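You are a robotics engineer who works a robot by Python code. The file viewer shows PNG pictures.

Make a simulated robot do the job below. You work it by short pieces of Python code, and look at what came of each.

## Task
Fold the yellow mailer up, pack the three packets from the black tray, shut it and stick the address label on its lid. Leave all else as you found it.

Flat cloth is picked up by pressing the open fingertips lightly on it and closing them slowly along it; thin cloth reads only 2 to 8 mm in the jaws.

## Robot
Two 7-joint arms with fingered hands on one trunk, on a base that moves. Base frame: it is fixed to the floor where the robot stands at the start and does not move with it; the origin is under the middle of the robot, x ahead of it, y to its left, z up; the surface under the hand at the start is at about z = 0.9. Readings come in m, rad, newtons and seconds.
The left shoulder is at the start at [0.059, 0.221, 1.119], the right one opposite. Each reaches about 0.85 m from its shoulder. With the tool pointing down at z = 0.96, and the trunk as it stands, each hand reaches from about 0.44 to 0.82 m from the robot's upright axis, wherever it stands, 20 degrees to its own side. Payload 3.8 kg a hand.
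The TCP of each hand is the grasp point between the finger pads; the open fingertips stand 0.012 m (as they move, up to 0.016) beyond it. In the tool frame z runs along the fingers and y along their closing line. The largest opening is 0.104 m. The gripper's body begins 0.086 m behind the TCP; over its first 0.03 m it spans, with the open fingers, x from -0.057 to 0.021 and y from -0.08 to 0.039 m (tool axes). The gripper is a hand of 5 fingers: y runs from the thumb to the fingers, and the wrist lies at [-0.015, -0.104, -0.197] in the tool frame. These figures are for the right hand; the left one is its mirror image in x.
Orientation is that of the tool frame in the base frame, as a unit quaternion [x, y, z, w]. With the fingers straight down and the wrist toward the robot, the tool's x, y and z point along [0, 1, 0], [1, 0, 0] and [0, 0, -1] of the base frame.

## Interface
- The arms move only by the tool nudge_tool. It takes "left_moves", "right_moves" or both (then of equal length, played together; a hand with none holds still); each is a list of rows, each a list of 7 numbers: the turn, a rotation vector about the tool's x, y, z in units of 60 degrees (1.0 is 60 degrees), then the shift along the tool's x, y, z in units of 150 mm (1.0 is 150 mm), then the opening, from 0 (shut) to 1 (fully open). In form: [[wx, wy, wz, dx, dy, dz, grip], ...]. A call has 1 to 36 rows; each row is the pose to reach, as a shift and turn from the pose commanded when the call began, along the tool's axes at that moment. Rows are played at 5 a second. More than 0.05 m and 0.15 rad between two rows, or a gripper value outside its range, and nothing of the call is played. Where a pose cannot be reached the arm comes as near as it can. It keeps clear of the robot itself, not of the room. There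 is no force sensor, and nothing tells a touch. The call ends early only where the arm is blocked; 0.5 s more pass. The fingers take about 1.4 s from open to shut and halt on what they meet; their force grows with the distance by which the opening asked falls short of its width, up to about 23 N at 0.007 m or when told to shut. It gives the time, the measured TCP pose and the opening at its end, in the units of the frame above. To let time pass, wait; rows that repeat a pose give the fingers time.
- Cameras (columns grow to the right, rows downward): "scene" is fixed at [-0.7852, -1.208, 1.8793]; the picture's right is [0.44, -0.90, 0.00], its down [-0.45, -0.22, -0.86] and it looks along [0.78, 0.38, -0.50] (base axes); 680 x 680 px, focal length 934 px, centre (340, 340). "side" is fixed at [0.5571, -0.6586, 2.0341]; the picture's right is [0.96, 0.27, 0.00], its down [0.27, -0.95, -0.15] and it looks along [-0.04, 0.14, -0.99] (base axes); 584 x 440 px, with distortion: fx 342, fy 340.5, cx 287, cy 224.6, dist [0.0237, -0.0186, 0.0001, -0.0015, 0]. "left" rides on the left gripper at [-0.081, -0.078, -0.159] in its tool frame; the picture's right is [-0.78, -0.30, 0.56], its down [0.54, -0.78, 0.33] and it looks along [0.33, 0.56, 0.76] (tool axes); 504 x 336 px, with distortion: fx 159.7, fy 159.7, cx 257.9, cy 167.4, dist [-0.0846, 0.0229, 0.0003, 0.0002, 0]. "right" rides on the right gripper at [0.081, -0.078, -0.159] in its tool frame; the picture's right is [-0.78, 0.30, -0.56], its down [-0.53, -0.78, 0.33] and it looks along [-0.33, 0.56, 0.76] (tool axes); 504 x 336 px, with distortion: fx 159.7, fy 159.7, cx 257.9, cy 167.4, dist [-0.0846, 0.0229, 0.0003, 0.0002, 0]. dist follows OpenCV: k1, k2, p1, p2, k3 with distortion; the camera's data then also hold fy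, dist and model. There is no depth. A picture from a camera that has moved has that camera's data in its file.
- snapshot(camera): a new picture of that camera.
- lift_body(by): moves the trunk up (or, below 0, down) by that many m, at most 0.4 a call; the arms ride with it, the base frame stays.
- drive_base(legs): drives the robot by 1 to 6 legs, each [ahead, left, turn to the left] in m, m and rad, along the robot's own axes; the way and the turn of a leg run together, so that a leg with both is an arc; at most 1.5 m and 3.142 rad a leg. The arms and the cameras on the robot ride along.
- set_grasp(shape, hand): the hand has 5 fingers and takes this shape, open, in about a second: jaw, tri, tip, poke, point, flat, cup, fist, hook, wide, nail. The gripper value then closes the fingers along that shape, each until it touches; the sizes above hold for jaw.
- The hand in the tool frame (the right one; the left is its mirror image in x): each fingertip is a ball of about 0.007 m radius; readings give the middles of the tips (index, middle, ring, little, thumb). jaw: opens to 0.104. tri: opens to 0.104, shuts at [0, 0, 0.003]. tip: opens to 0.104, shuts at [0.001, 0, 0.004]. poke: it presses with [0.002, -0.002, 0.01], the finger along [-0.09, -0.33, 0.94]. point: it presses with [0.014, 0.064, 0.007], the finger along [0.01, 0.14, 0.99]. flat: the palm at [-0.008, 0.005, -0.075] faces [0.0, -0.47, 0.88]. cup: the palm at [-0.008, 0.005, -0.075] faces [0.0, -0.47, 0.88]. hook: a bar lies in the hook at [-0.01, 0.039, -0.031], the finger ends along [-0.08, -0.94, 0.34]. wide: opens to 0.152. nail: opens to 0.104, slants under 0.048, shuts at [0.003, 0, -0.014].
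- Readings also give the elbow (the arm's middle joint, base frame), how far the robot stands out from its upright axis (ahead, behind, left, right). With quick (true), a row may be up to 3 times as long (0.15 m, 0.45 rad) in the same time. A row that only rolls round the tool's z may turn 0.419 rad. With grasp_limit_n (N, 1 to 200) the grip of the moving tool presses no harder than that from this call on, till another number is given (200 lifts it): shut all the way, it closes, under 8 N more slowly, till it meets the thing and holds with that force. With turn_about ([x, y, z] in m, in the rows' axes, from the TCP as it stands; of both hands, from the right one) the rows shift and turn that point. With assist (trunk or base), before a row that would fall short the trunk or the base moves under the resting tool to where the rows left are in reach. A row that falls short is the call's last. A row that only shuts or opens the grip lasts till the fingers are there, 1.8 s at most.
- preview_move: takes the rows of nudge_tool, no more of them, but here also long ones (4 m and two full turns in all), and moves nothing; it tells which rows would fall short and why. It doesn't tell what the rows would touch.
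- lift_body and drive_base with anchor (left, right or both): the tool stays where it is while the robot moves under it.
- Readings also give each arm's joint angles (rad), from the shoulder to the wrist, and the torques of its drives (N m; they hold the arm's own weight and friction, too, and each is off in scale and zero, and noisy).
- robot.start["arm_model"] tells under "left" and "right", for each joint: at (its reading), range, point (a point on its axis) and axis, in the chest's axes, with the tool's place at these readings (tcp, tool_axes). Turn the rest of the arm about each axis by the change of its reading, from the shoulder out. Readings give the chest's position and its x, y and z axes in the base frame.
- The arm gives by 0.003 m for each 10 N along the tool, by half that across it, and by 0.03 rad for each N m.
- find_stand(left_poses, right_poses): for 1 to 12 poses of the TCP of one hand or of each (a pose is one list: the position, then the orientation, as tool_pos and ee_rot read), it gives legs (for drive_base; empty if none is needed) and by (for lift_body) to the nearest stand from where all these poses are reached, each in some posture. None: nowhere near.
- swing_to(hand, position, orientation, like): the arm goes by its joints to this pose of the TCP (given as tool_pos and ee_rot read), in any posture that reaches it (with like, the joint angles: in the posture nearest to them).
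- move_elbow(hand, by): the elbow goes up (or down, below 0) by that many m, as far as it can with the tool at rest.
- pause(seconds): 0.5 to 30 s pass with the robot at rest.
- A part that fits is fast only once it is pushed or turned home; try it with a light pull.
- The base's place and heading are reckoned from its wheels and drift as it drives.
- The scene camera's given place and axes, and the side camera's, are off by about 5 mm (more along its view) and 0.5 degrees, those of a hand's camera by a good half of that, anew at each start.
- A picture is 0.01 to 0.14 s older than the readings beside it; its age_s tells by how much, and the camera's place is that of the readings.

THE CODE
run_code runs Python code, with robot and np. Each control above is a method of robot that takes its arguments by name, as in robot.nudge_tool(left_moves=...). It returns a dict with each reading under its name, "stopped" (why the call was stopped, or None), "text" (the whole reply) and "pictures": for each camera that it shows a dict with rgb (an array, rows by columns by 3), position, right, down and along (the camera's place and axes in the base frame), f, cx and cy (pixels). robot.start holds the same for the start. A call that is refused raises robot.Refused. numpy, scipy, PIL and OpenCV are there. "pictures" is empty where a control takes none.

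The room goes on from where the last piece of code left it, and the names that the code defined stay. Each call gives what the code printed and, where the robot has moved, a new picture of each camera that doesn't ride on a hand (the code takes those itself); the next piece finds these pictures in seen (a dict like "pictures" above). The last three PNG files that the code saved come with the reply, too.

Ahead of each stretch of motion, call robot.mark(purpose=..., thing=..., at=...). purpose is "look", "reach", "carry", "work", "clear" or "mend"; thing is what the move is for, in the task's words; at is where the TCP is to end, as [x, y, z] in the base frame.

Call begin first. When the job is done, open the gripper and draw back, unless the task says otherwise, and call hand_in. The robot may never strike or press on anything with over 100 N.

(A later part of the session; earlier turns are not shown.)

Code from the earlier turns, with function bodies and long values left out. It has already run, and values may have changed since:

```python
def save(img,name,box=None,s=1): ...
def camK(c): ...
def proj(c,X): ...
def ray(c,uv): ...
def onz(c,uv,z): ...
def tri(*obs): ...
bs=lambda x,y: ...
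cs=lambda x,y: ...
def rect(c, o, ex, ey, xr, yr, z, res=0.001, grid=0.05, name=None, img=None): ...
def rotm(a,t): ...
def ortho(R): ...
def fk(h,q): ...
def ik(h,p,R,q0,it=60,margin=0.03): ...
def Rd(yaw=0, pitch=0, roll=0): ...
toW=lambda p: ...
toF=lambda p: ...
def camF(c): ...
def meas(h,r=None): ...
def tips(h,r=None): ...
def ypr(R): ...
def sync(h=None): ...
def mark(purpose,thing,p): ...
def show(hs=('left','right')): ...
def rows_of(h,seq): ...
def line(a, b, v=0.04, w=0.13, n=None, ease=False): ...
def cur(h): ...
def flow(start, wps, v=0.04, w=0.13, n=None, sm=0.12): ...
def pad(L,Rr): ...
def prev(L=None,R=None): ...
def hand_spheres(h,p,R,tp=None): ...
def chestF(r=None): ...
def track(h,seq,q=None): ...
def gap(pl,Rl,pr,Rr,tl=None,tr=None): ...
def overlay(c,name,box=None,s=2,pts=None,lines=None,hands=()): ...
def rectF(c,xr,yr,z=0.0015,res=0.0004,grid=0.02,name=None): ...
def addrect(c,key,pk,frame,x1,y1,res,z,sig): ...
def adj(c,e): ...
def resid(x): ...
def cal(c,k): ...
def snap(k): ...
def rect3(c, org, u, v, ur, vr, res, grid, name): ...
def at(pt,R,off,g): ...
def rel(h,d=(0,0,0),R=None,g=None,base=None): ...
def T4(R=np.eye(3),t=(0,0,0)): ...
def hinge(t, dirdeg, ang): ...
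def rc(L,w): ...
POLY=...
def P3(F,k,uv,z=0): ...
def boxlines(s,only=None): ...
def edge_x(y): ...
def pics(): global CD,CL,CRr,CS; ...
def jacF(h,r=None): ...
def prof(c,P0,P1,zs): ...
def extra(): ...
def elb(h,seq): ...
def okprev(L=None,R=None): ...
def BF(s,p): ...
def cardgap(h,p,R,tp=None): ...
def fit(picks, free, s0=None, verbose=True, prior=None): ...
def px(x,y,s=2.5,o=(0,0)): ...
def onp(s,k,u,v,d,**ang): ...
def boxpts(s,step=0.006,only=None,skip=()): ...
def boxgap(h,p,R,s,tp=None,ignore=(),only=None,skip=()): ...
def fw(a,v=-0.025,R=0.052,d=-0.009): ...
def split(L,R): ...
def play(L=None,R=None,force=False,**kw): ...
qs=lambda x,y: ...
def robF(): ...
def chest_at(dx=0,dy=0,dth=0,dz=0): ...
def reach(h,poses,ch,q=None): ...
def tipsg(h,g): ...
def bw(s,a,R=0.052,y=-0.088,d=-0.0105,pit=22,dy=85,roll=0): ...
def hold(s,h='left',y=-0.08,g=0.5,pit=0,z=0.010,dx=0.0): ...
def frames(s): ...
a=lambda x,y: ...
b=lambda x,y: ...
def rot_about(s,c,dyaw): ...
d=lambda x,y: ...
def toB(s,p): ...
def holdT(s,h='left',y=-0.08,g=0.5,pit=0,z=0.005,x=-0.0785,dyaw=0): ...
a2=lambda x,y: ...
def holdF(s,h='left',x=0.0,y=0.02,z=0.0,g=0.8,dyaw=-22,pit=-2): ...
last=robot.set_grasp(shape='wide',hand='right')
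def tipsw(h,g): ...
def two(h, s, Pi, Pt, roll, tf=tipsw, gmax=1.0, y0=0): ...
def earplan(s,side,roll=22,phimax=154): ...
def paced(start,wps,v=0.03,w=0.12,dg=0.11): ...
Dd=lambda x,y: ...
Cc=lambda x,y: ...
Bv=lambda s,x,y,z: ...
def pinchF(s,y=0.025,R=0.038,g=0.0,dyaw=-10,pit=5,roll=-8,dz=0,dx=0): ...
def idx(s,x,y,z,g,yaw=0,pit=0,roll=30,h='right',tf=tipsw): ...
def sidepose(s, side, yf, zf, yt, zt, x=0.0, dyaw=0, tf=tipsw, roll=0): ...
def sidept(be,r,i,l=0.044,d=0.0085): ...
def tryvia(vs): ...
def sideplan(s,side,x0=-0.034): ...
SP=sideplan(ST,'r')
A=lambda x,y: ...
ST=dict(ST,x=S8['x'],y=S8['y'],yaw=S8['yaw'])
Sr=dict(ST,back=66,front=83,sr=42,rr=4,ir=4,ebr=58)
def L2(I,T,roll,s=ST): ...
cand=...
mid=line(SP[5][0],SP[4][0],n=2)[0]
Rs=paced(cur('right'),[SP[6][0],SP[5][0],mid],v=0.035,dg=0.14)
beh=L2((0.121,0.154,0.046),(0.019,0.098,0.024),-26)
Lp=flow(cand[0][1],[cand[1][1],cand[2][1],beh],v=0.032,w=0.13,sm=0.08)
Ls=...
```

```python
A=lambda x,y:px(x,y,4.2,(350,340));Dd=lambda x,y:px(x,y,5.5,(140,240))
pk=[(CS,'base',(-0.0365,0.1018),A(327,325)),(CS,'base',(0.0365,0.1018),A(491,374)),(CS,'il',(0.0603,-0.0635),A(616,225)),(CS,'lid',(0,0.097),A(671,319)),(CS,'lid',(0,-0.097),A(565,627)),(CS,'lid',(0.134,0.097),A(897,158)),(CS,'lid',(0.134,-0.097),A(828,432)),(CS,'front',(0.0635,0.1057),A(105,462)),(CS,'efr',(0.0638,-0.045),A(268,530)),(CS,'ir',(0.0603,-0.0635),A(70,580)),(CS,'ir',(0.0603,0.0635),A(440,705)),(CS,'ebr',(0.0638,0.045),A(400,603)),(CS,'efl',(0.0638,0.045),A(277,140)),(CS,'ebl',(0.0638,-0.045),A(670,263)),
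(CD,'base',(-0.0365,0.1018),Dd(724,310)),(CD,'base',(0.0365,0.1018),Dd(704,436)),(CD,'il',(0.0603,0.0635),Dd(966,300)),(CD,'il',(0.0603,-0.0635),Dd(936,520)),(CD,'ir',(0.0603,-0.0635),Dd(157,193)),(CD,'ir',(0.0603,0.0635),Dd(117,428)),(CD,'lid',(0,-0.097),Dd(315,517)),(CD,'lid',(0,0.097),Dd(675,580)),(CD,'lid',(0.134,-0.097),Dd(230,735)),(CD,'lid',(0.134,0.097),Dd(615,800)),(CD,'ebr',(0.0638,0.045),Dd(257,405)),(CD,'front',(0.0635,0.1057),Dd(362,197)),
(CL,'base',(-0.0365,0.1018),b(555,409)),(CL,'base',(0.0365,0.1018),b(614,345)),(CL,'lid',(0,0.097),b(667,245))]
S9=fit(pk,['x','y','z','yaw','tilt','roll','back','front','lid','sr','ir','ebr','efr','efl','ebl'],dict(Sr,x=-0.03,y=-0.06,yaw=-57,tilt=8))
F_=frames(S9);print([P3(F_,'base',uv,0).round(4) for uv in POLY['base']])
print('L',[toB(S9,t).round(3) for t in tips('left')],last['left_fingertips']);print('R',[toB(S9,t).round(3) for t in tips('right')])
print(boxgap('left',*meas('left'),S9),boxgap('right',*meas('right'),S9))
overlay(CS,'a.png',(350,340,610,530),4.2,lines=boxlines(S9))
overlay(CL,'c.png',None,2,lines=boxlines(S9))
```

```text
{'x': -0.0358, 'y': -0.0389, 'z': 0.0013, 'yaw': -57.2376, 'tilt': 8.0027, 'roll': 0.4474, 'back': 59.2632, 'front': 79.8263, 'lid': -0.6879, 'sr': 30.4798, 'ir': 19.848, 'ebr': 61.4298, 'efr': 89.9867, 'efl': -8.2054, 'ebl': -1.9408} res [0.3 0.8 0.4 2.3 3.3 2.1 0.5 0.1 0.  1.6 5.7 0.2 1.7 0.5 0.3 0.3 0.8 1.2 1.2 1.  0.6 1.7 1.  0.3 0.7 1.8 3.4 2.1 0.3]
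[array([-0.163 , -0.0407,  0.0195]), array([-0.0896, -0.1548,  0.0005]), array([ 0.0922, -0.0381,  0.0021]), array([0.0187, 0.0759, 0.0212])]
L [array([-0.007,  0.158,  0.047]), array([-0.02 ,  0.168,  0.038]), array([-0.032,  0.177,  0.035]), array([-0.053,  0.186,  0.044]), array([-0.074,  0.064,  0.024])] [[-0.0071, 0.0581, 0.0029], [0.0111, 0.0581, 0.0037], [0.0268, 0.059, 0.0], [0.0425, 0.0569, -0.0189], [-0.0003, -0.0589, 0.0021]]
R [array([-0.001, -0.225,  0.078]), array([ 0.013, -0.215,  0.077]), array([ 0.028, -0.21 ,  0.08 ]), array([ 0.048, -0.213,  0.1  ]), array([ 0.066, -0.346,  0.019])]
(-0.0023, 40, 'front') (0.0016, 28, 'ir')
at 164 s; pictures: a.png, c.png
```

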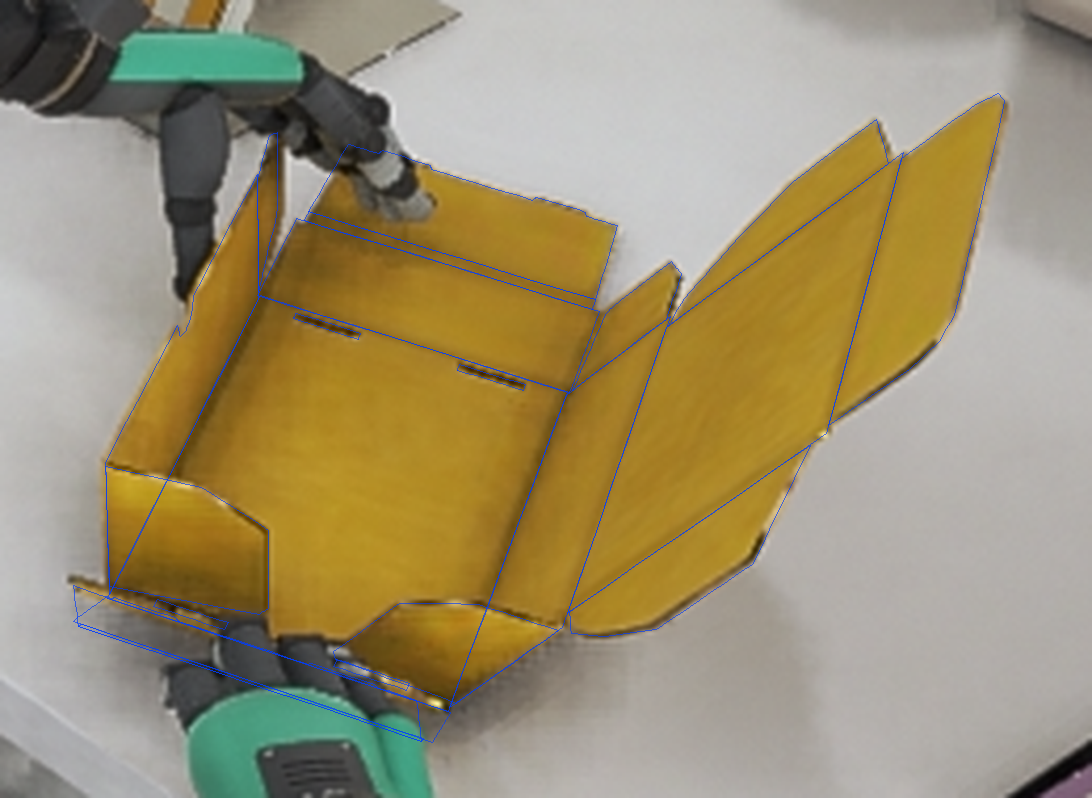

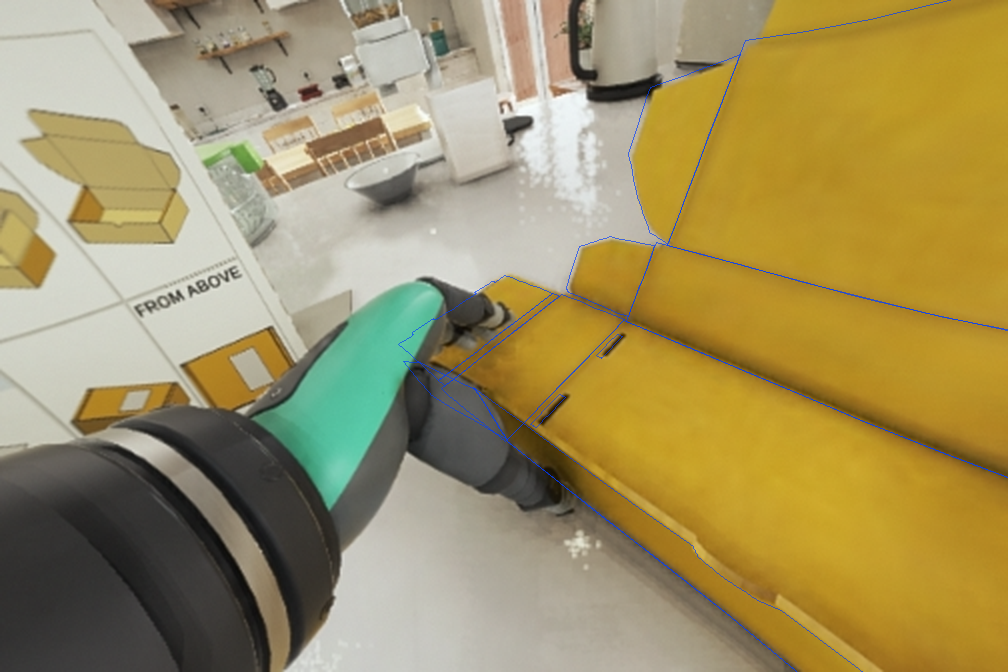

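```python
S10=dict(S9,tilt=0,roll=0,z=0.001,back=63,front=82,sr=34,rr=8,ir=8,efr=88)
l1=rel('left',Bv(S10,-0.022,0.0,0.0))
l2=rel('left',Bv(S10,-0.030,0.0,0.045))
l3=L2((0.0,0.15,0.125),(-0.088,0.085,0.105),-20,S10)
l4=L2((0.045,0.15,0.125),(-0.052,0.105,0.105),-20,S10)
Ls=line(cur('left'),l1,n=2)+flow(l1,[l2,l3,l4],v=0.03,sm=0.08)
SP=sideplan(S10,'r',x0=-0.02)
def sp_at(be,pit,dist,x,ri=8,d=0.0085,s=None):
    yf,zf=sidept(be,ri,ri,0.042,d);return sidepose(s or S10,'r',yf,zf,yf-dist*np.cos(np.radians(pit)),zf-dist*np.sin(np.radians(pit)),x)
r1=rel('right',Bv(S10,0,-0.012,-0.004))
r2=sp_at(28,21,0.14,-0.006,d=0.014)
Rs=flow(cur('right'),[r1,r2],v=0.02,w=0.09)
Ls,Rs=pad(Ls,Rs)
for l,r in zip(Ls,Rs):print(boxgap('left',l[0],l[1],S10,tipsg('left',l[2])),boxgap('right',r[0],r[1],S10,tipsw('right',r[2])),(r[0]+r[1]@tipsw('right',r[2])[4]).round(3))
print(elb('left',Ls),elb('right',Rs))
fin=[L2((0.121,0.154,0.046),(0.019,0.098,0.024),-26,S10),L2((0.078,0.120,0.034),(0.01,0.073,0.001),-26,S10)]
print(reach('left',[l4]+fin,chestF()),reach('right',[r2]+[e[0] for e in SP[6::2]],chestF()))
```

```text
(0.0033, 40, 'front') (0.005, 34, 'ir') [-0.297 -0.286  0.015]
(0.0127, 34, 'efl') (0.0084, 34, 'ir') [-0.307 -0.278  0.012]
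(0.0149, 40, 'front') (0.0073, 34, 'ir') [-0.313 -0.263  0.01 ]
(0.0156, 40, 'front') (0.0078, 34, 'ir') [-0.319 -0.247  0.009]
(0.0182, 40, 'front') (0.0087, 27, 'ir') [-0.324 -0.231  0.007]
(0.0248, 40, 'front') (0.0069, 20, 'ir') [-0.329 -0.216  0.005]
(0.0324, 40, 'front') (0.0062, 20, 'ir') [-0.331 -0.209  0.004]
(0.0353, 40, 'front') (0.0062, 20, 'ir') [-0.331 -0.209  0.004]
(0.0407, 40, 'front') (0.0062, 20, 'ir') [-0.331 -0.209  0.004]
('ikerr 0.0176', 'elbow', array([-0.414,  0.302,  0.173]), 'q4', np.float64(0.33), np.float64(1.25), 'q6', np.float64(-0.93)) ('ikerr 0.0002', 'elbow', array([-0.604, -0.511,  0.298]), 'q4', np.float64(2.04), np.float64(2.37), 'q6', np.float64(-0.43))
['BAD0.017 q4 0.36 q5 1.35 q6 -0.94 q7 -0.44 el [-0.35  0.21  0.29]', 'BAD0.101 q4 0.36 q5 1.44 q6 -0.75 q7 -0.40 el [-0.36  0.18  0.24]', 'BAD0.021 q4 0.35 q5 1.59 q6 -0.54 q7 -0.65 el [-0.37  0.19  0.23]'] ['ok  q4 2.37 q5 0.03 q6 -0.40 q7 1.14 el [-0.6  -0.51  0.3 ]', 'ok  q4 2.30 q5 0.24 q6 -0.45 q7 0.94 el [-0.58 -0.5   0.26]', 'ok  q4 2.10 q5 0.23 q6 -0.45 q7 0.84 el [-0.53 -0.46  0.21]', 'ok  q4 1.91 q5 0.52 q6 -0.58 q7 0.66 el [-0.48 -0.43  0.22]', 'ok  q4 1.75 q5 0.91 q6 -0.90 q7 0.46 el [-0.43 -0.41  0.24]']
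at 164 s; pictures: none, as the robot has not moved
```

```python
S11=dict(S10,x=-0.10,y=-0.005,yaw=-28)
fin=[L2((0.121,0.154,0.046),(0.019,0.098,0.024),-26,S11),L2((0.078,0.120,0.034),(0.01,0.073,0.001),-26,S11)]
print(reach('left',fin,chestF()))
l1=rel('left',Bv(S10,-0.020,0.0,0.004))
l2=pinchF(S10,y=0.058,R=0.04,g=0.5,dyaw=12,pit=7,roll=-10,dx=-0.002)
La=line(cur('left'),l1,n=1)+flow(l1,[l2],v=0.02,w=0.13,sm=0.05)
l3=pinchF(S10,y=0.058,R=0.04,g=0.0,dyaw=12,pit=7,roll=-10)
l4=pinchF(S11,y=0.058,R=0.04,dyaw=-9,pit=7,roll=-10,dz=0.001)
r1=rel('right',Bv(S10,0,-0.03,-0.012))
r2=sp_at(25,21,0.15,-0.01,d=0.018,s=S11)
Ra=flow(cur('right'),[r1,r2],n=len(La))
for l,r in zip(La,Ra):print(boxgap('left',l[0],l[1],S10,tipsg('left',l[2])),boxgap('right',r[0],r[1],S10,tipsw('right',r[2])),(r[0]+r[1]@tipsw('right',r[2])[4]).round(3))
for f in np.linspace(0,1,5):
    s=dict(S10,**{k:S10[k]+(S11[k]-S10[k])*f for k in('x','y','yaw')});print(boxgap('right',r2[0],r2[1],s,tipsw('right',r2[2])))
print(elb('left',La+[l3]+flow(l3,[l4])),elb('right',Ra))
```

```text
['ok  q4 1.21 q5 0.64 q6 -0.77 q7 0.69 el [-0.42  0.3   0.17]', 'ok  q4 1.48 q5 0.11 q6 -0.69 q7 1.07 el [-0.47  0.31  0.12]']
(0.0117, 40, 'front') (0.0024, 34, 'ir') [-0.294 -0.285  0.017]
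(0.0109, 34, 'efl') (0.0092, 34, 'ir') [-0.301 -0.29   0.013]
(0.0116, 34, 'efl') (0.0186, 34, 'ir') [-0.308 -0.295  0.01 ]
(0.0131, 34, 'efl') (0.0247, 34, 'ir') [-0.312 -0.299  0.006]
(0.0142, 34, 'efl') (0.0241, 34, 'ir') [-0.306 -0.303  0.002]
(0.0145, 34, 'efl') (0.0209, 34, 'ir') [-0.296 -0.305 -0.003]
(0.0141, 34, 'efl') (0.0192, 34, 'ir') [-0.288 -0.307 -0.006]
(0.0133, 34, 'efl') (0.0189, 34, 'ir') [-0.284 -0.308 -0.008]
(0.0189, 34, 'ir')
(0.0186, 34, 'ir')
(0.0184, 26, 'ir')
(0.0166, 20, 'ir')
(0.0149, 20, 'ir')
('ikerr 0.0001', 'elbow', array([-0.412,  0.301,  0.174]), 'q4', np.float64(1.04), np.float64(1.76), 'q6', np.float64(-1.0)) ('ikerr 0.0002', 'elbow', array([-0.593, -0.51 ,  0.301]), 'q4', np.float64(1.9), np.float64(2.04), 'q6', np.float64(-0.55))
at 164 s; pictures: none, as the robot has not moved
```

```python
mark('mend','yellow mailer: bring it back within reach',l2[0])
play(La,Ra)
show()
pics()
overlay(CS,'a.png',(330,320,610,560),3.8,lines=boxlines(S10))
overlay(CL,'c.png',None,2,lines=boxlines(S10))
```

```text
left p [-0.0294  0.0557  0.0416] ypr [-45.4   7.5 -10. ] w 0.0523 err [-1.3 -0.7  1. ] [-0.37 -0.3  -0.07]
   index [-0.0107  0.0286  0.0427] thumb [-0.0537  0.0789  0.0349] q [ 1.    0.36 -0.8   1.07  1.26 -1.01 -0.38] tau [17.52, 0.18, 5.96, 4.74, 0.54, 0.64, -0.03]
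right p [-0.2501 -0.2425  0.0119] ypr [61.7 22.  -0.1] w 0.135 err [ 0.7  1.4 -1.5] [ 0.15 -0.15 -0.31]
   index [-0.2244 -0.1809  0.0462] thumb [-0.2842 -0.3061 -0.0084] q [ 0.53  1.45 -0.98  1.9   2.5  -0.54 -1.51] tau [7.45, 8.84, 7.09, 1.56, 0.56, 0.21, 0.01]
t 166.1 stopped None
at 166 s; pictures: scene, side, a.png, c.png
```

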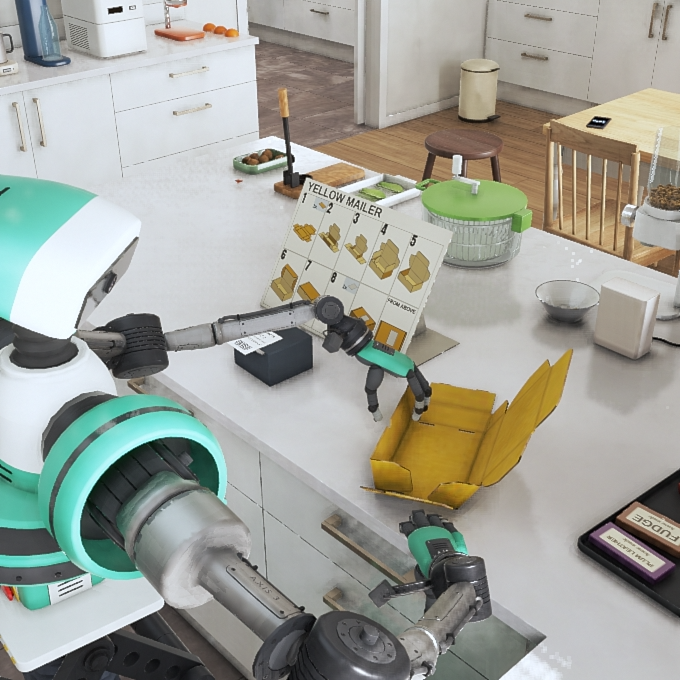

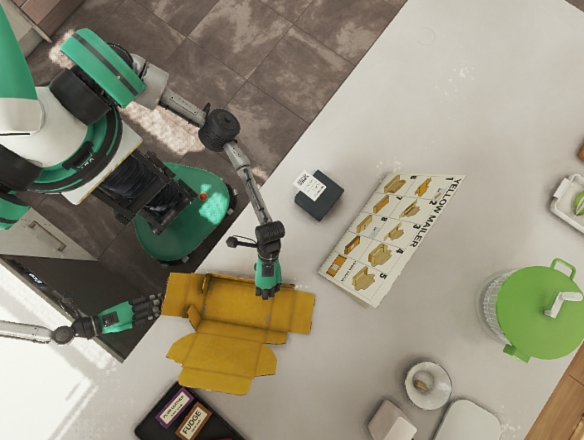

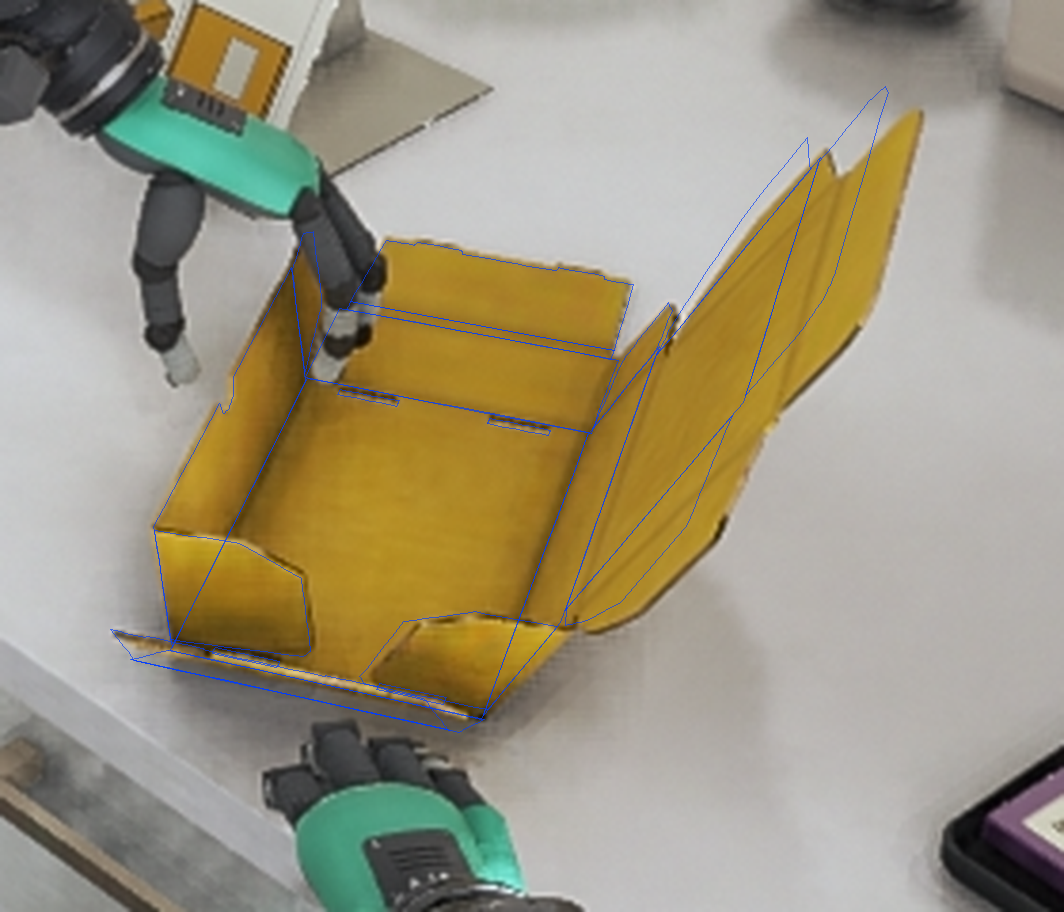

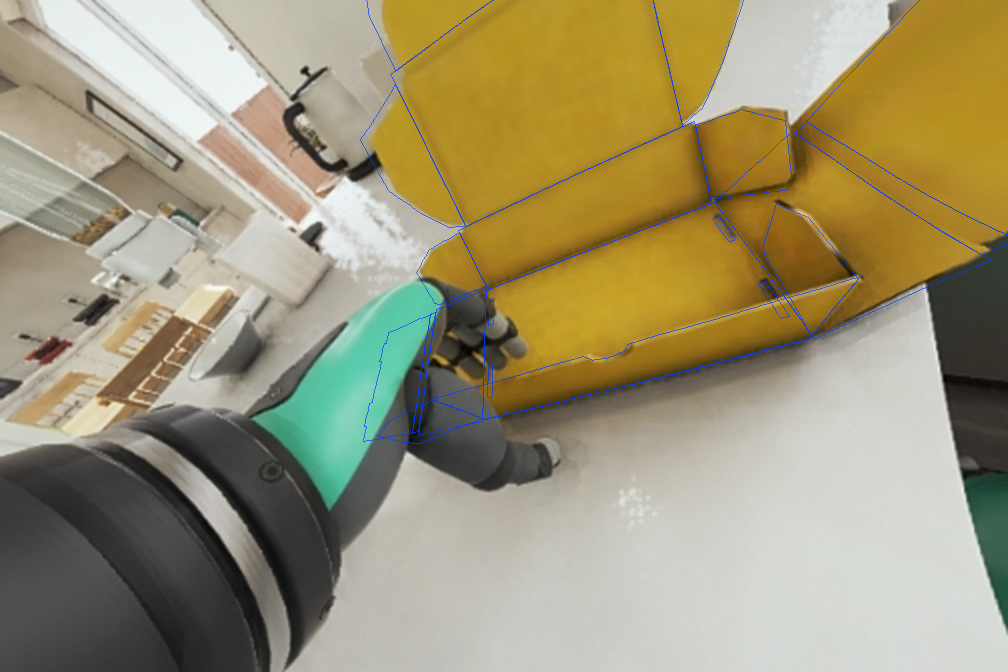

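```python
S10['back']=59
l2b=pinchF(S10,y=0.058,R=0.04,g=0.22,dyaw=-6,pit=7,roll=-10)
l3=(l2b[0],l2b[1],0.0)
l4=pinchF(S11,y=0.058,R=0.04,dyaw=-7,pit=7,roll=-10,dz=0.001)
mid=line(l3,l4,n=2)[0];mid=(mid[0]+np.array([-0.012,-0.005,0]),Rd(-53,7,-10),0.0)
Ls=line(cur('left'),l2b,n=3)+[l3]+flow(l3,[mid,l4],v=0.026,w=0.09)
Ls.append((Ls[-1][0],Ls[-1][1],0.45))
mark('mend','yellow mailer: bring it back within reach',l4[0])
play(Ls)
show(('left',))
pics()
S11['back']=59
overlay(CS,'a.png',(300,290,560,600),3.5,lines=boxlines(S11))
overlay(CL,'c.png',None,2,lines=boxlines(S11))
overlay(CD,'b.png',(140,220,340,400),5,lines=boxlines(S11))
```

```text
left p [-0.1391  0.082   0.0409] ypr [-35.1   7.3  -9.8] w 0.0466 err [-0.9  1.1 -0.7] [ 0.03 -0.32 -0.04]
   index [-0.1181  0.0596  0.0415] thumb [-0.1655  0.0989  0.034 ] q [ 0.7   0.71 -0.78  1.78  0.99 -0.98  0.18] tau [12.18, 2.62, 6.84, 5.29, 0.04, 0.89, 0.01]
t 171.4 stopped None
at 171 s; pictures: scene, side, a.png, c.png, b.png
```

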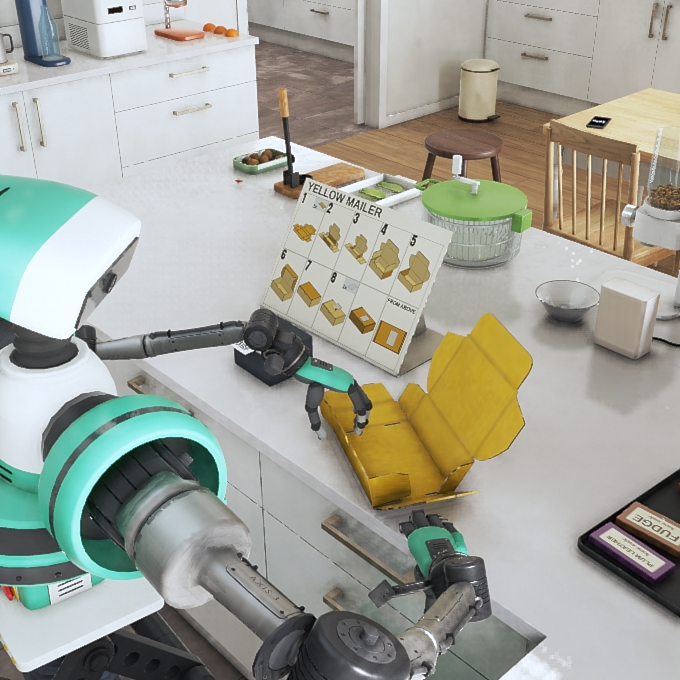

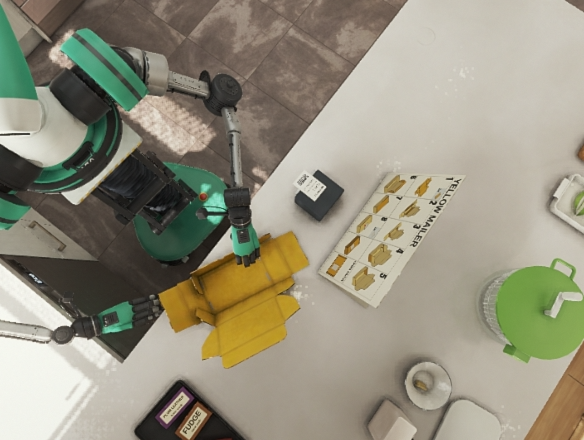

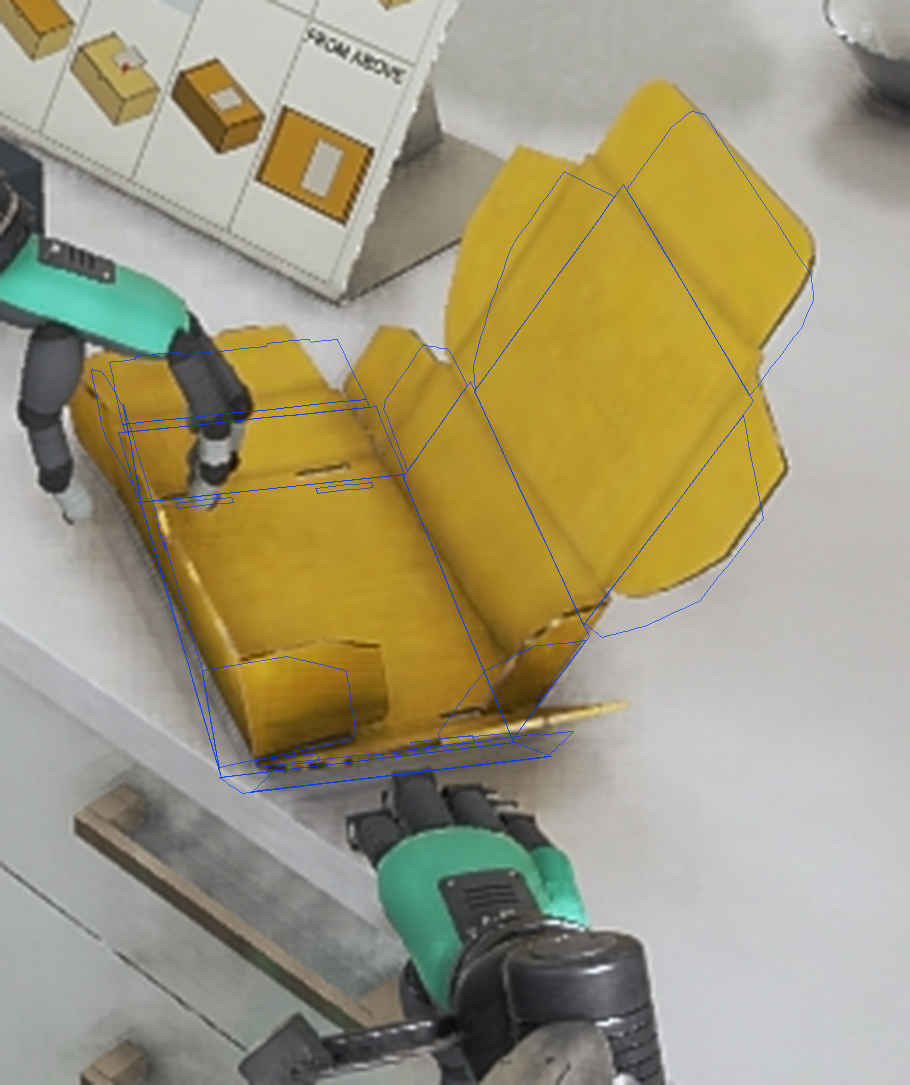

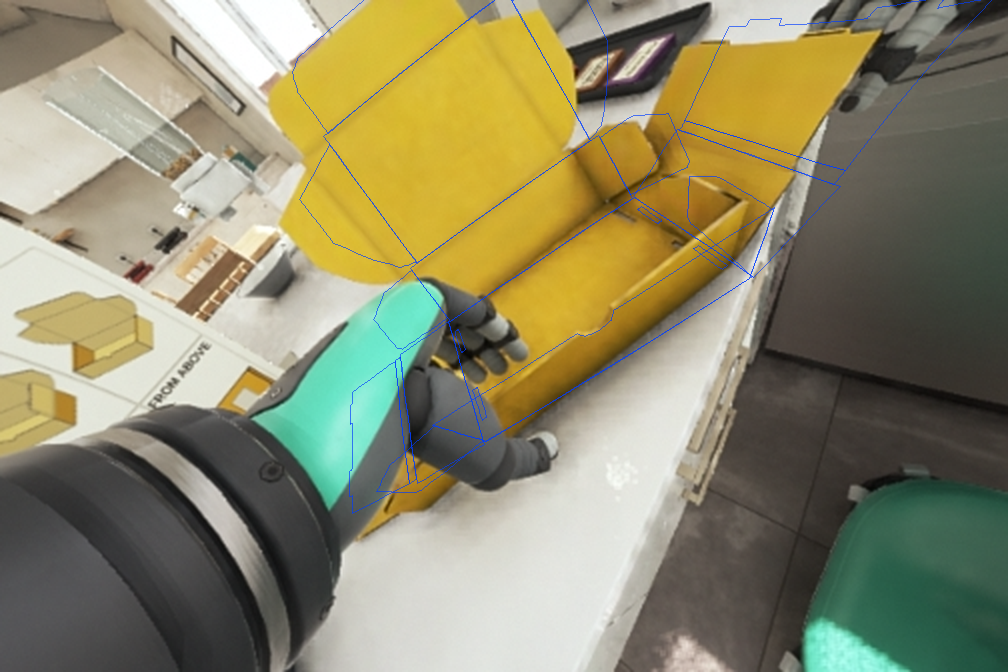

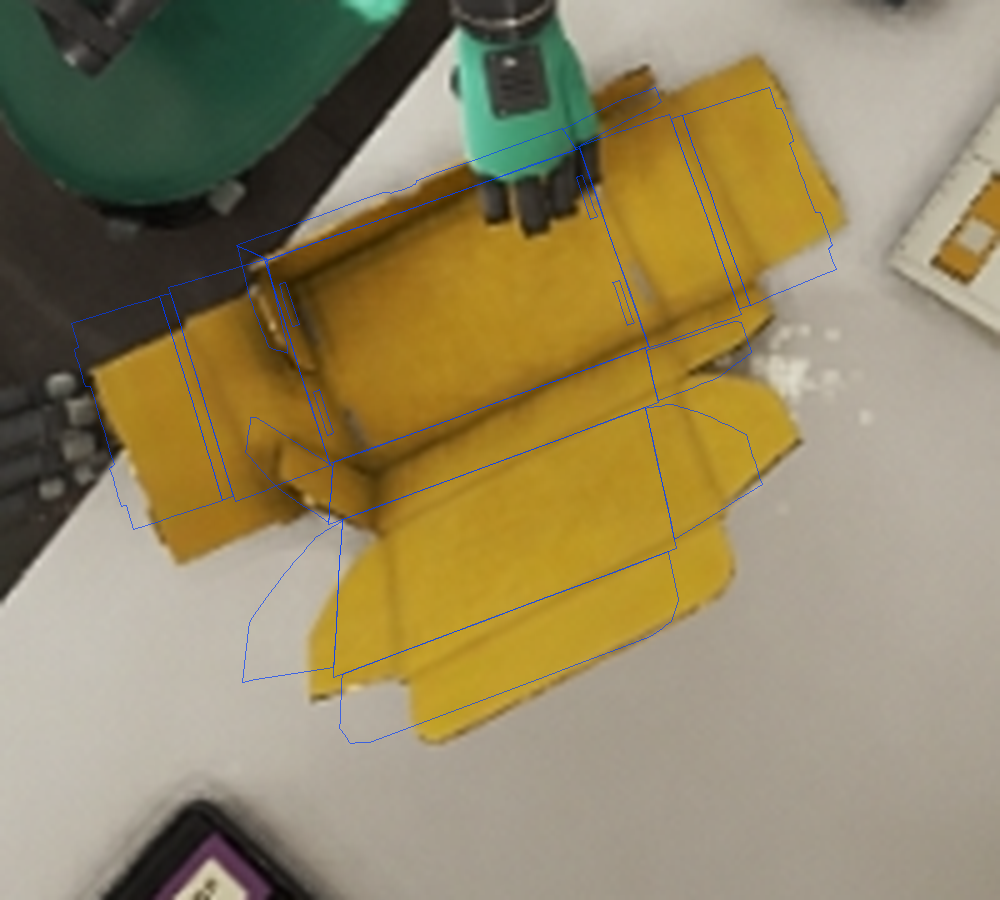

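```python
A=lambda x,y:px(x,y,3.5,(300,290));Dd=lambda x,y:px(x,y,5,(140,220))
pk=[(CS,'base',(0.0365,0.1018),A(323,470)),(CS,'il',(0.0603,-0.0635),A(287,325)),(CS,'lid',(0,0.097),A(450,362)),(CS,'lid',(0,-0.097),A(610,594)),(CS,'lid',(0.134,0.097),A(592,155)),(CS,'lid',(0.134,-0.097),A(760,353)),(CS,'front',(0.0635,0.1057),A(240,660)),(CS,'efr',(0.0638,-0.045),A(383,646)),(CS,'ir',(0.0603,0.0635),A(627,705)),(CS,'ebl',(0.0638,-0.045),A(381,326)),(CS,'dl',(0.054,-0.108),A(519,146)),(CS,'dr',(0.054,0.108),A(785,464)),
(CD,'il',(0.0603,0.0635),Dd(756,56)),(CD,'il',(0.0603,-0.0635),Dd(848,220)),(CD,'ir',(0.0603,-0.0635),Dd(91,374)),(CD,'ir',(0.0603,0.0635),Dd(180,565)),(CD,'dr',(0.054,0.108),Dd(311,699)),(CD,'dl',(0.054,-0.108),Dd(801,438)),(CD,'efl',(0.0638,0.045),Dd(645,66)),
(CL,'ir',(0.0603,-0.0635),b(881,32)),(CL,'ir',(0.0603,0.0635),b(686,45)),(CL,'front',(0.0635,0.1057),b(745,201)),(CL,'lid',(0,-0.097),b(570,149)),(CL,'ebr',(0.0638,0.045),b(638,121)),(CL,'sr',(0.0632,-0.0695),b(805,160))]
ST=fit(pk,['x','y','yaw','back','front','lid','sr','ir','ebr','efr','efl','ebl'],dict(S11,yaw=-20))
Sr=dict(ST)
W=[rel('left',(0,0,0.052),g=0.6),L2((0.05,0.14,0.10),(-0.045,0.10,0.088),-18,ST),L2((0.112,0.178,0.072),(0.006,0.132,0.052),-24,ST),L2((0.126,0.154,0.042),(0.022,0.10,0.024),-26,ST)]
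Lp=line(cur('left'),W[0],n=2)+flow(W[0],W[1:],v=0.03,w=0.13,sm=0.08)
print([boxgap('left',p,R,ST,tipsg('left',g)) for p,R,g in Lp],[cardgap('left',p,R,tipsg('left',g).tolist()) for p,R,g in Lp])
print(elb('left',Lp))
SP=sideplan(ST,'r',x0=-0.02)
r2=sp_at(27,21,0.15,-0.01,d=0.014,s=ST)
print(reach('right',[r2]+[e[0] for e in SP[5::2]],chestF()),boxgap('right',r2[0],r2[1],ST,tipsw('right',r2[2])))
```

```text
{'x': -0.0907, 'y': 0.0018, 'yaw': -21.1004, 'back': 60.1414, 'front': 80.9003, 'lid': -1.5084, 'sr': 29.7956, 'ir': 12.1671, 'ebr': 56.6162, 'efr': 89.9834, 'efl': -8.5784, 'ebl': -0.5009} res [ 1.1  0.9  2.   2.9  1.2  1.5  0.5  1.8  0.7  0.   0.2  2.2  0.6  1.2  0.6  0.6  0.9  0.4  0.2  0.9  2.5  2.5  4.4  0.9 10.1]
[(0.0188, 40, 'front'), (0.0304, 40, 'front'), (0.0275, 40, 'front'), (0.0207, 40, 'front'), (0.0157, 40, 'front'), (0.0158, 40, 'front'), (0.0218, 40, 'front'), (0.0315, 40, 'front'), (0.0414, 39, 'front'), (0.027, 22, 'ebl'), (0.0202, 22, 'ebl'), (0.0163, 22, 'ebl'), (0.0143, 27, 'ebl')] [0.2161, 0.2256, 0.2189, 0.2019, 0.1838, 0.1663, 0.1495, 0.1307, 0.1051, 0.0756, 0.0544, 0.0537, 0.0562]
('ikerr 0.0001', 'elbow', array([-0.419,  0.307,  0.168]), 'q4', np.float64(1.22), np.float64(1.83), 'q6', np.float64(-1.13))
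['ok  q4 1.67 q5 2.37 q6 -0.81 q7 -1.45 el [-0.56 -0.5   0.27]', 'ok  q4 1.73 q5 2.35 q6 -0.79 q7 -1.35 el [-0.55 -0.49  0.27]', 'ok  q4 1.72 q5 2.33 q6 -0.71 q7 -1.30 el [-0.52 -0.47  0.24]', 'ok  q4 1.61 q5 2.19 q6 -0.66 q7 -1.18 el [-0.48 -0.44  0.22]', 'ok  q4 1.56 q5 1.82 q6 -0.75 q7 -0.75 el [-0.43 -0.42  0.26]', 'ok  q4 1.54 q5 1.71 q6 -0.84 q7 -0.63 el [-0.42 -0.41  0.27]'] (0.0048, 20, 'ir')
at 171 s; pictures: none, as the robot has not moved
```

```python
Rs=flow(cur('right'),[r2],v=0.02,w=0.07)
mark('reach','yellow mailer back wall: hold it upright',Lp[-1][0])
play(Lp,Rs)
show()
print([toB(ST,t).round(3) for t in tips('left')])
pics()
overlay(CS,'a.png',(300,290,560,600),3.5,lines=boxlines(ST))
overlay(CL,'c.png',None,2,lines=boxlines(ST))
```

```text
left p [0.0241 0.0964 0.0334] ypr [  5.4   8.7 -26.3] w 0.0986 err [ 0.3 -1.3 -0.4] [-0.25 -0.08  0.01]
   index [0.0814 0.0991 0.0417] thumb [-0.0328  0.0856  0.0232] q [ 0.84  0.37 -0.7   1.23  0.56 -0.82  0.8 ] tau [16.15, 1.64, 4.22, 6.2, -0.28, 0.99, 0.05]
right p [-0.2097 -0.2489  0.0195] ypr [68.9 21.8  0.2] w 0.135 err [ 0.4  0.5 -0.6] [ 0.13  0.13 -0.01]
   index [-0.1918 -0.1845  0.0537] thumb [-0.2357 -0.3163 -0.0006] q [ 0.72  1.28 -1.03  1.67  2.41 -0.79 -1.48] tau [9.75, 6.82, 7.61, 1.17, 0.76, 0.12, 0.02]
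t 174.4 stopped None
[array([0.125, 0.153, 0.042]), array([0.12 , 0.165, 0.033]), array([0.113, 0.181, 0.028]), array([0.098, 0.199, 0.039]), array([0.024, 0.099, 0.023])]
at 174 s; pictures: scene, side, a.png, c.png
```

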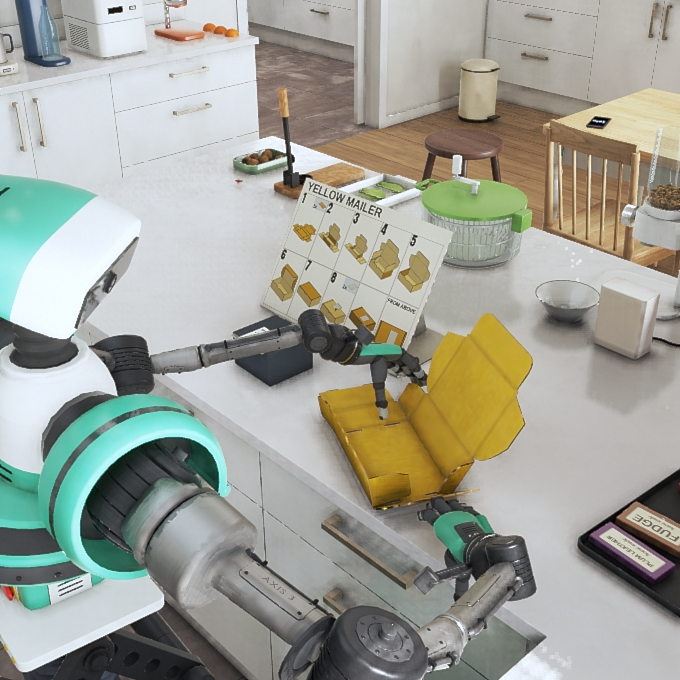

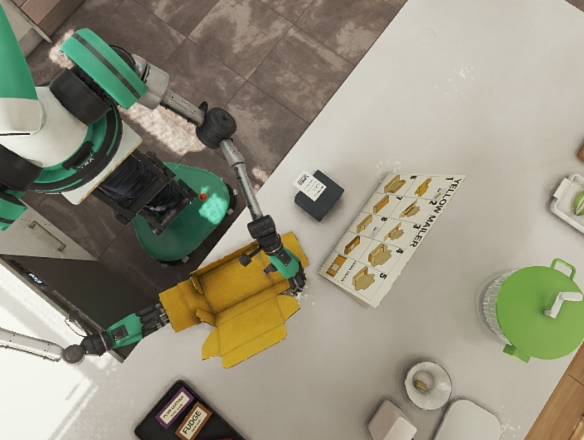

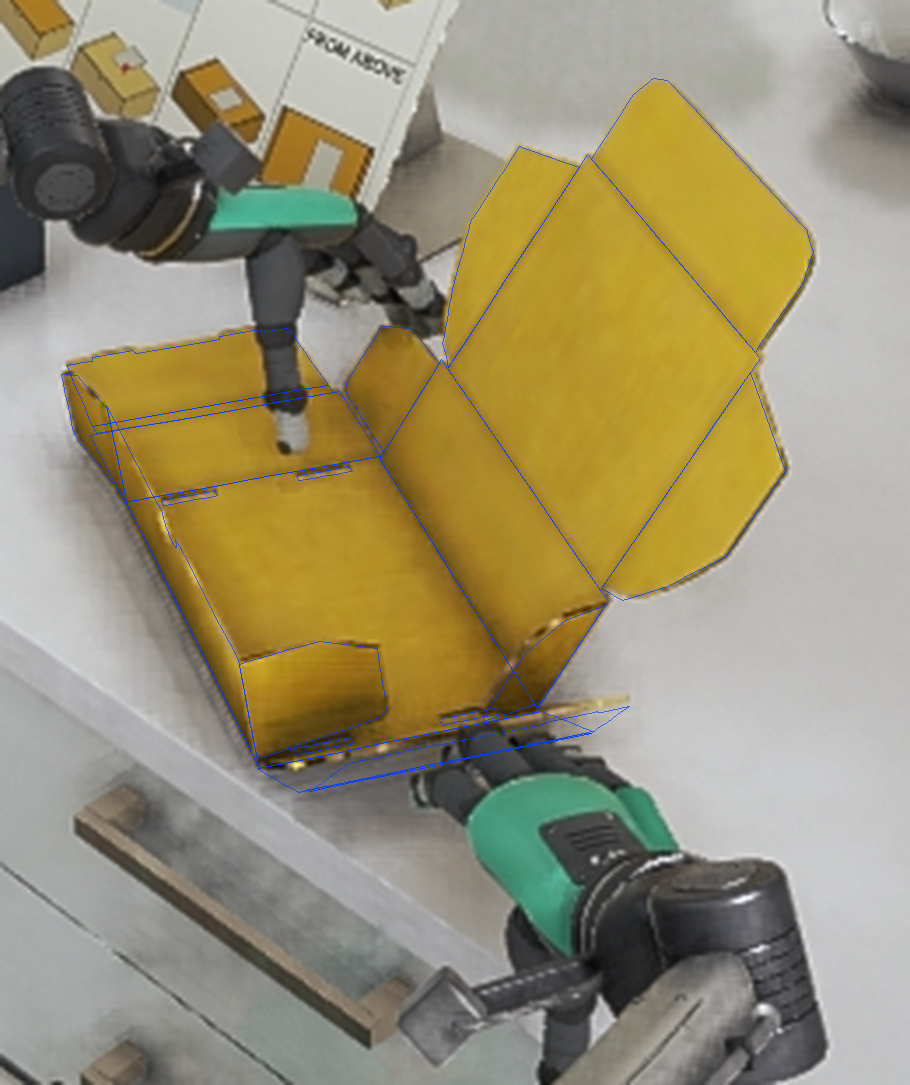

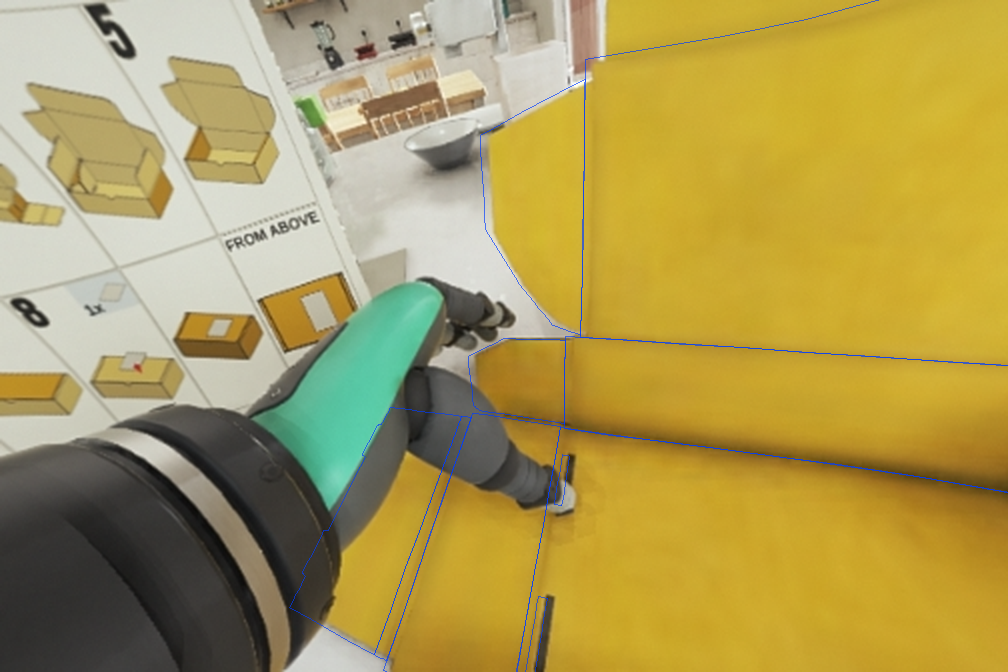

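```python
T0=(0.018,0.072)
land=L2((0.118,0.134,0.034),(0.02,0.074,0.010),-26,ST)
pr=L2((0.110,0.128,0.028),(*T0,-0.001),-26,ST)
pulls=[L2((x,y,z),(*T0,-0.002),-25,ST) for x,y,z in((0.103,0.124,0.027),(0.097,0.122,0.027),(0.091,0.121,0.028),(0.086,0.120,0.028),(0.082,0.119,0.029),(0.078,0.119,0.029),(0.076,0.119,0.029))]
La=line(cur('left'),land,n=2)+line(land,pr,n=2)
Ls=La+pulls
Rr_=[sp_at(be,pit,dist,x,ri=4,s=ST) for be,pit,dist,x in((34,21,0.15,-0.01),(44,22,0.148,-0.01),(54,24,0.143,-0.009),(63,26,0.135,-0.008),(72,28,0.127,-0.007),(80,30,0.119,-0.006),(87,32,0.111,-0.005))]
Rs=[cur('right')]*len(La)+Rr_
p,R,g=pulls[-1];s=dict(ST,back=88,ebl=28)
print((ypr(R)-[ST['yaw'],0,0]).round(),g,[boxgap('left',p+[0,0,0.008],R,s,tipsg('left',g),only=(k,)) for k in('dl','lid','back','ebl','sl','front','efl')])
mark('work','yellow mailer right side wall',Rs[-1][0])
play(Ls,Rs)
show()
print([toB(ST,t).round(3) for t in tips('left')]);print([toB(ST,t).round(3) for t in tips('right')])
pics()
s=dict(ST,back=87,ebl=28,sr=84,rr=6,ir=8,ebr=87)
overlay(CS,'a.png',(300,290,560,600),3.5,lines=boxlines(s))
overlay(CL,'c.png',None,2,lines=boxlines(s))
overlay(CD,'b.png',(140,220,340,400),5,lines=boxlines(s))
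```

```text
[ 33.  23. -25.] 0.6307656518161664 [(0.005, 13, 'dl'), (0.0221, 15, 'lid'), (0.0058, 16, 'back'), (-0.0047, 26, 'ebl'), (0.0165, 28, 'sl'), (0.0066, 2, 'front'), (0.0105, 2, 'efl')]
left p [-0.0122  0.0784  0.0253] ypr [ 11.4  24.4 -25.9] w 0.0687 err [ 1.6  0.7 11. ] [-0.67 -1.1  -0.1 ]
   index [0.0245 0.0855 0.0388] thumb [-0.0396  0.0636  0.0118] q [ 0.56  0.31 -0.66  1.51 -0.18 -0.84  1.31] tau [1.95, -0.97, -2.81, 2.17, 1.51, -1.15, -0.62]
right p [-0.1656 -0.1452  0.0887] ypr [69.3 33.  -0.2] w 0.0909 err [-0.8  0.6  0.2] [-0.06 -0.16  0.36]
   index [-0.1553 -0.102   0.1111] thumb [-0.1789 -0.178   0.0592] q [ 0.8   1.09 -0.97  1.7   2.35 -0.7  -1.32] tau [11.43, 4.46, 7.78, 2.24, 0.82, 0.48, 0.03]
t 177.1 stopped None
[array([0.077, 0.12 , 0.039]), array([0.07 , 0.134, 0.033]), array([0.059, 0.146, 0.027]), array([0.047, 0.16 , 0.033]), array([0.025, 0.076, 0.012])]
[array([-0.023, -0.12 ,  0.111]), array([-0.006, -0.118,  0.114]), array([ 0.011, -0.118,  0.118]), array([ 0.026, -0.129,  0.134]), array([-0.018, -0.2  ,  0.059])]
at 177 s; pictures: scene, side, a.png, c.png, b.png
```

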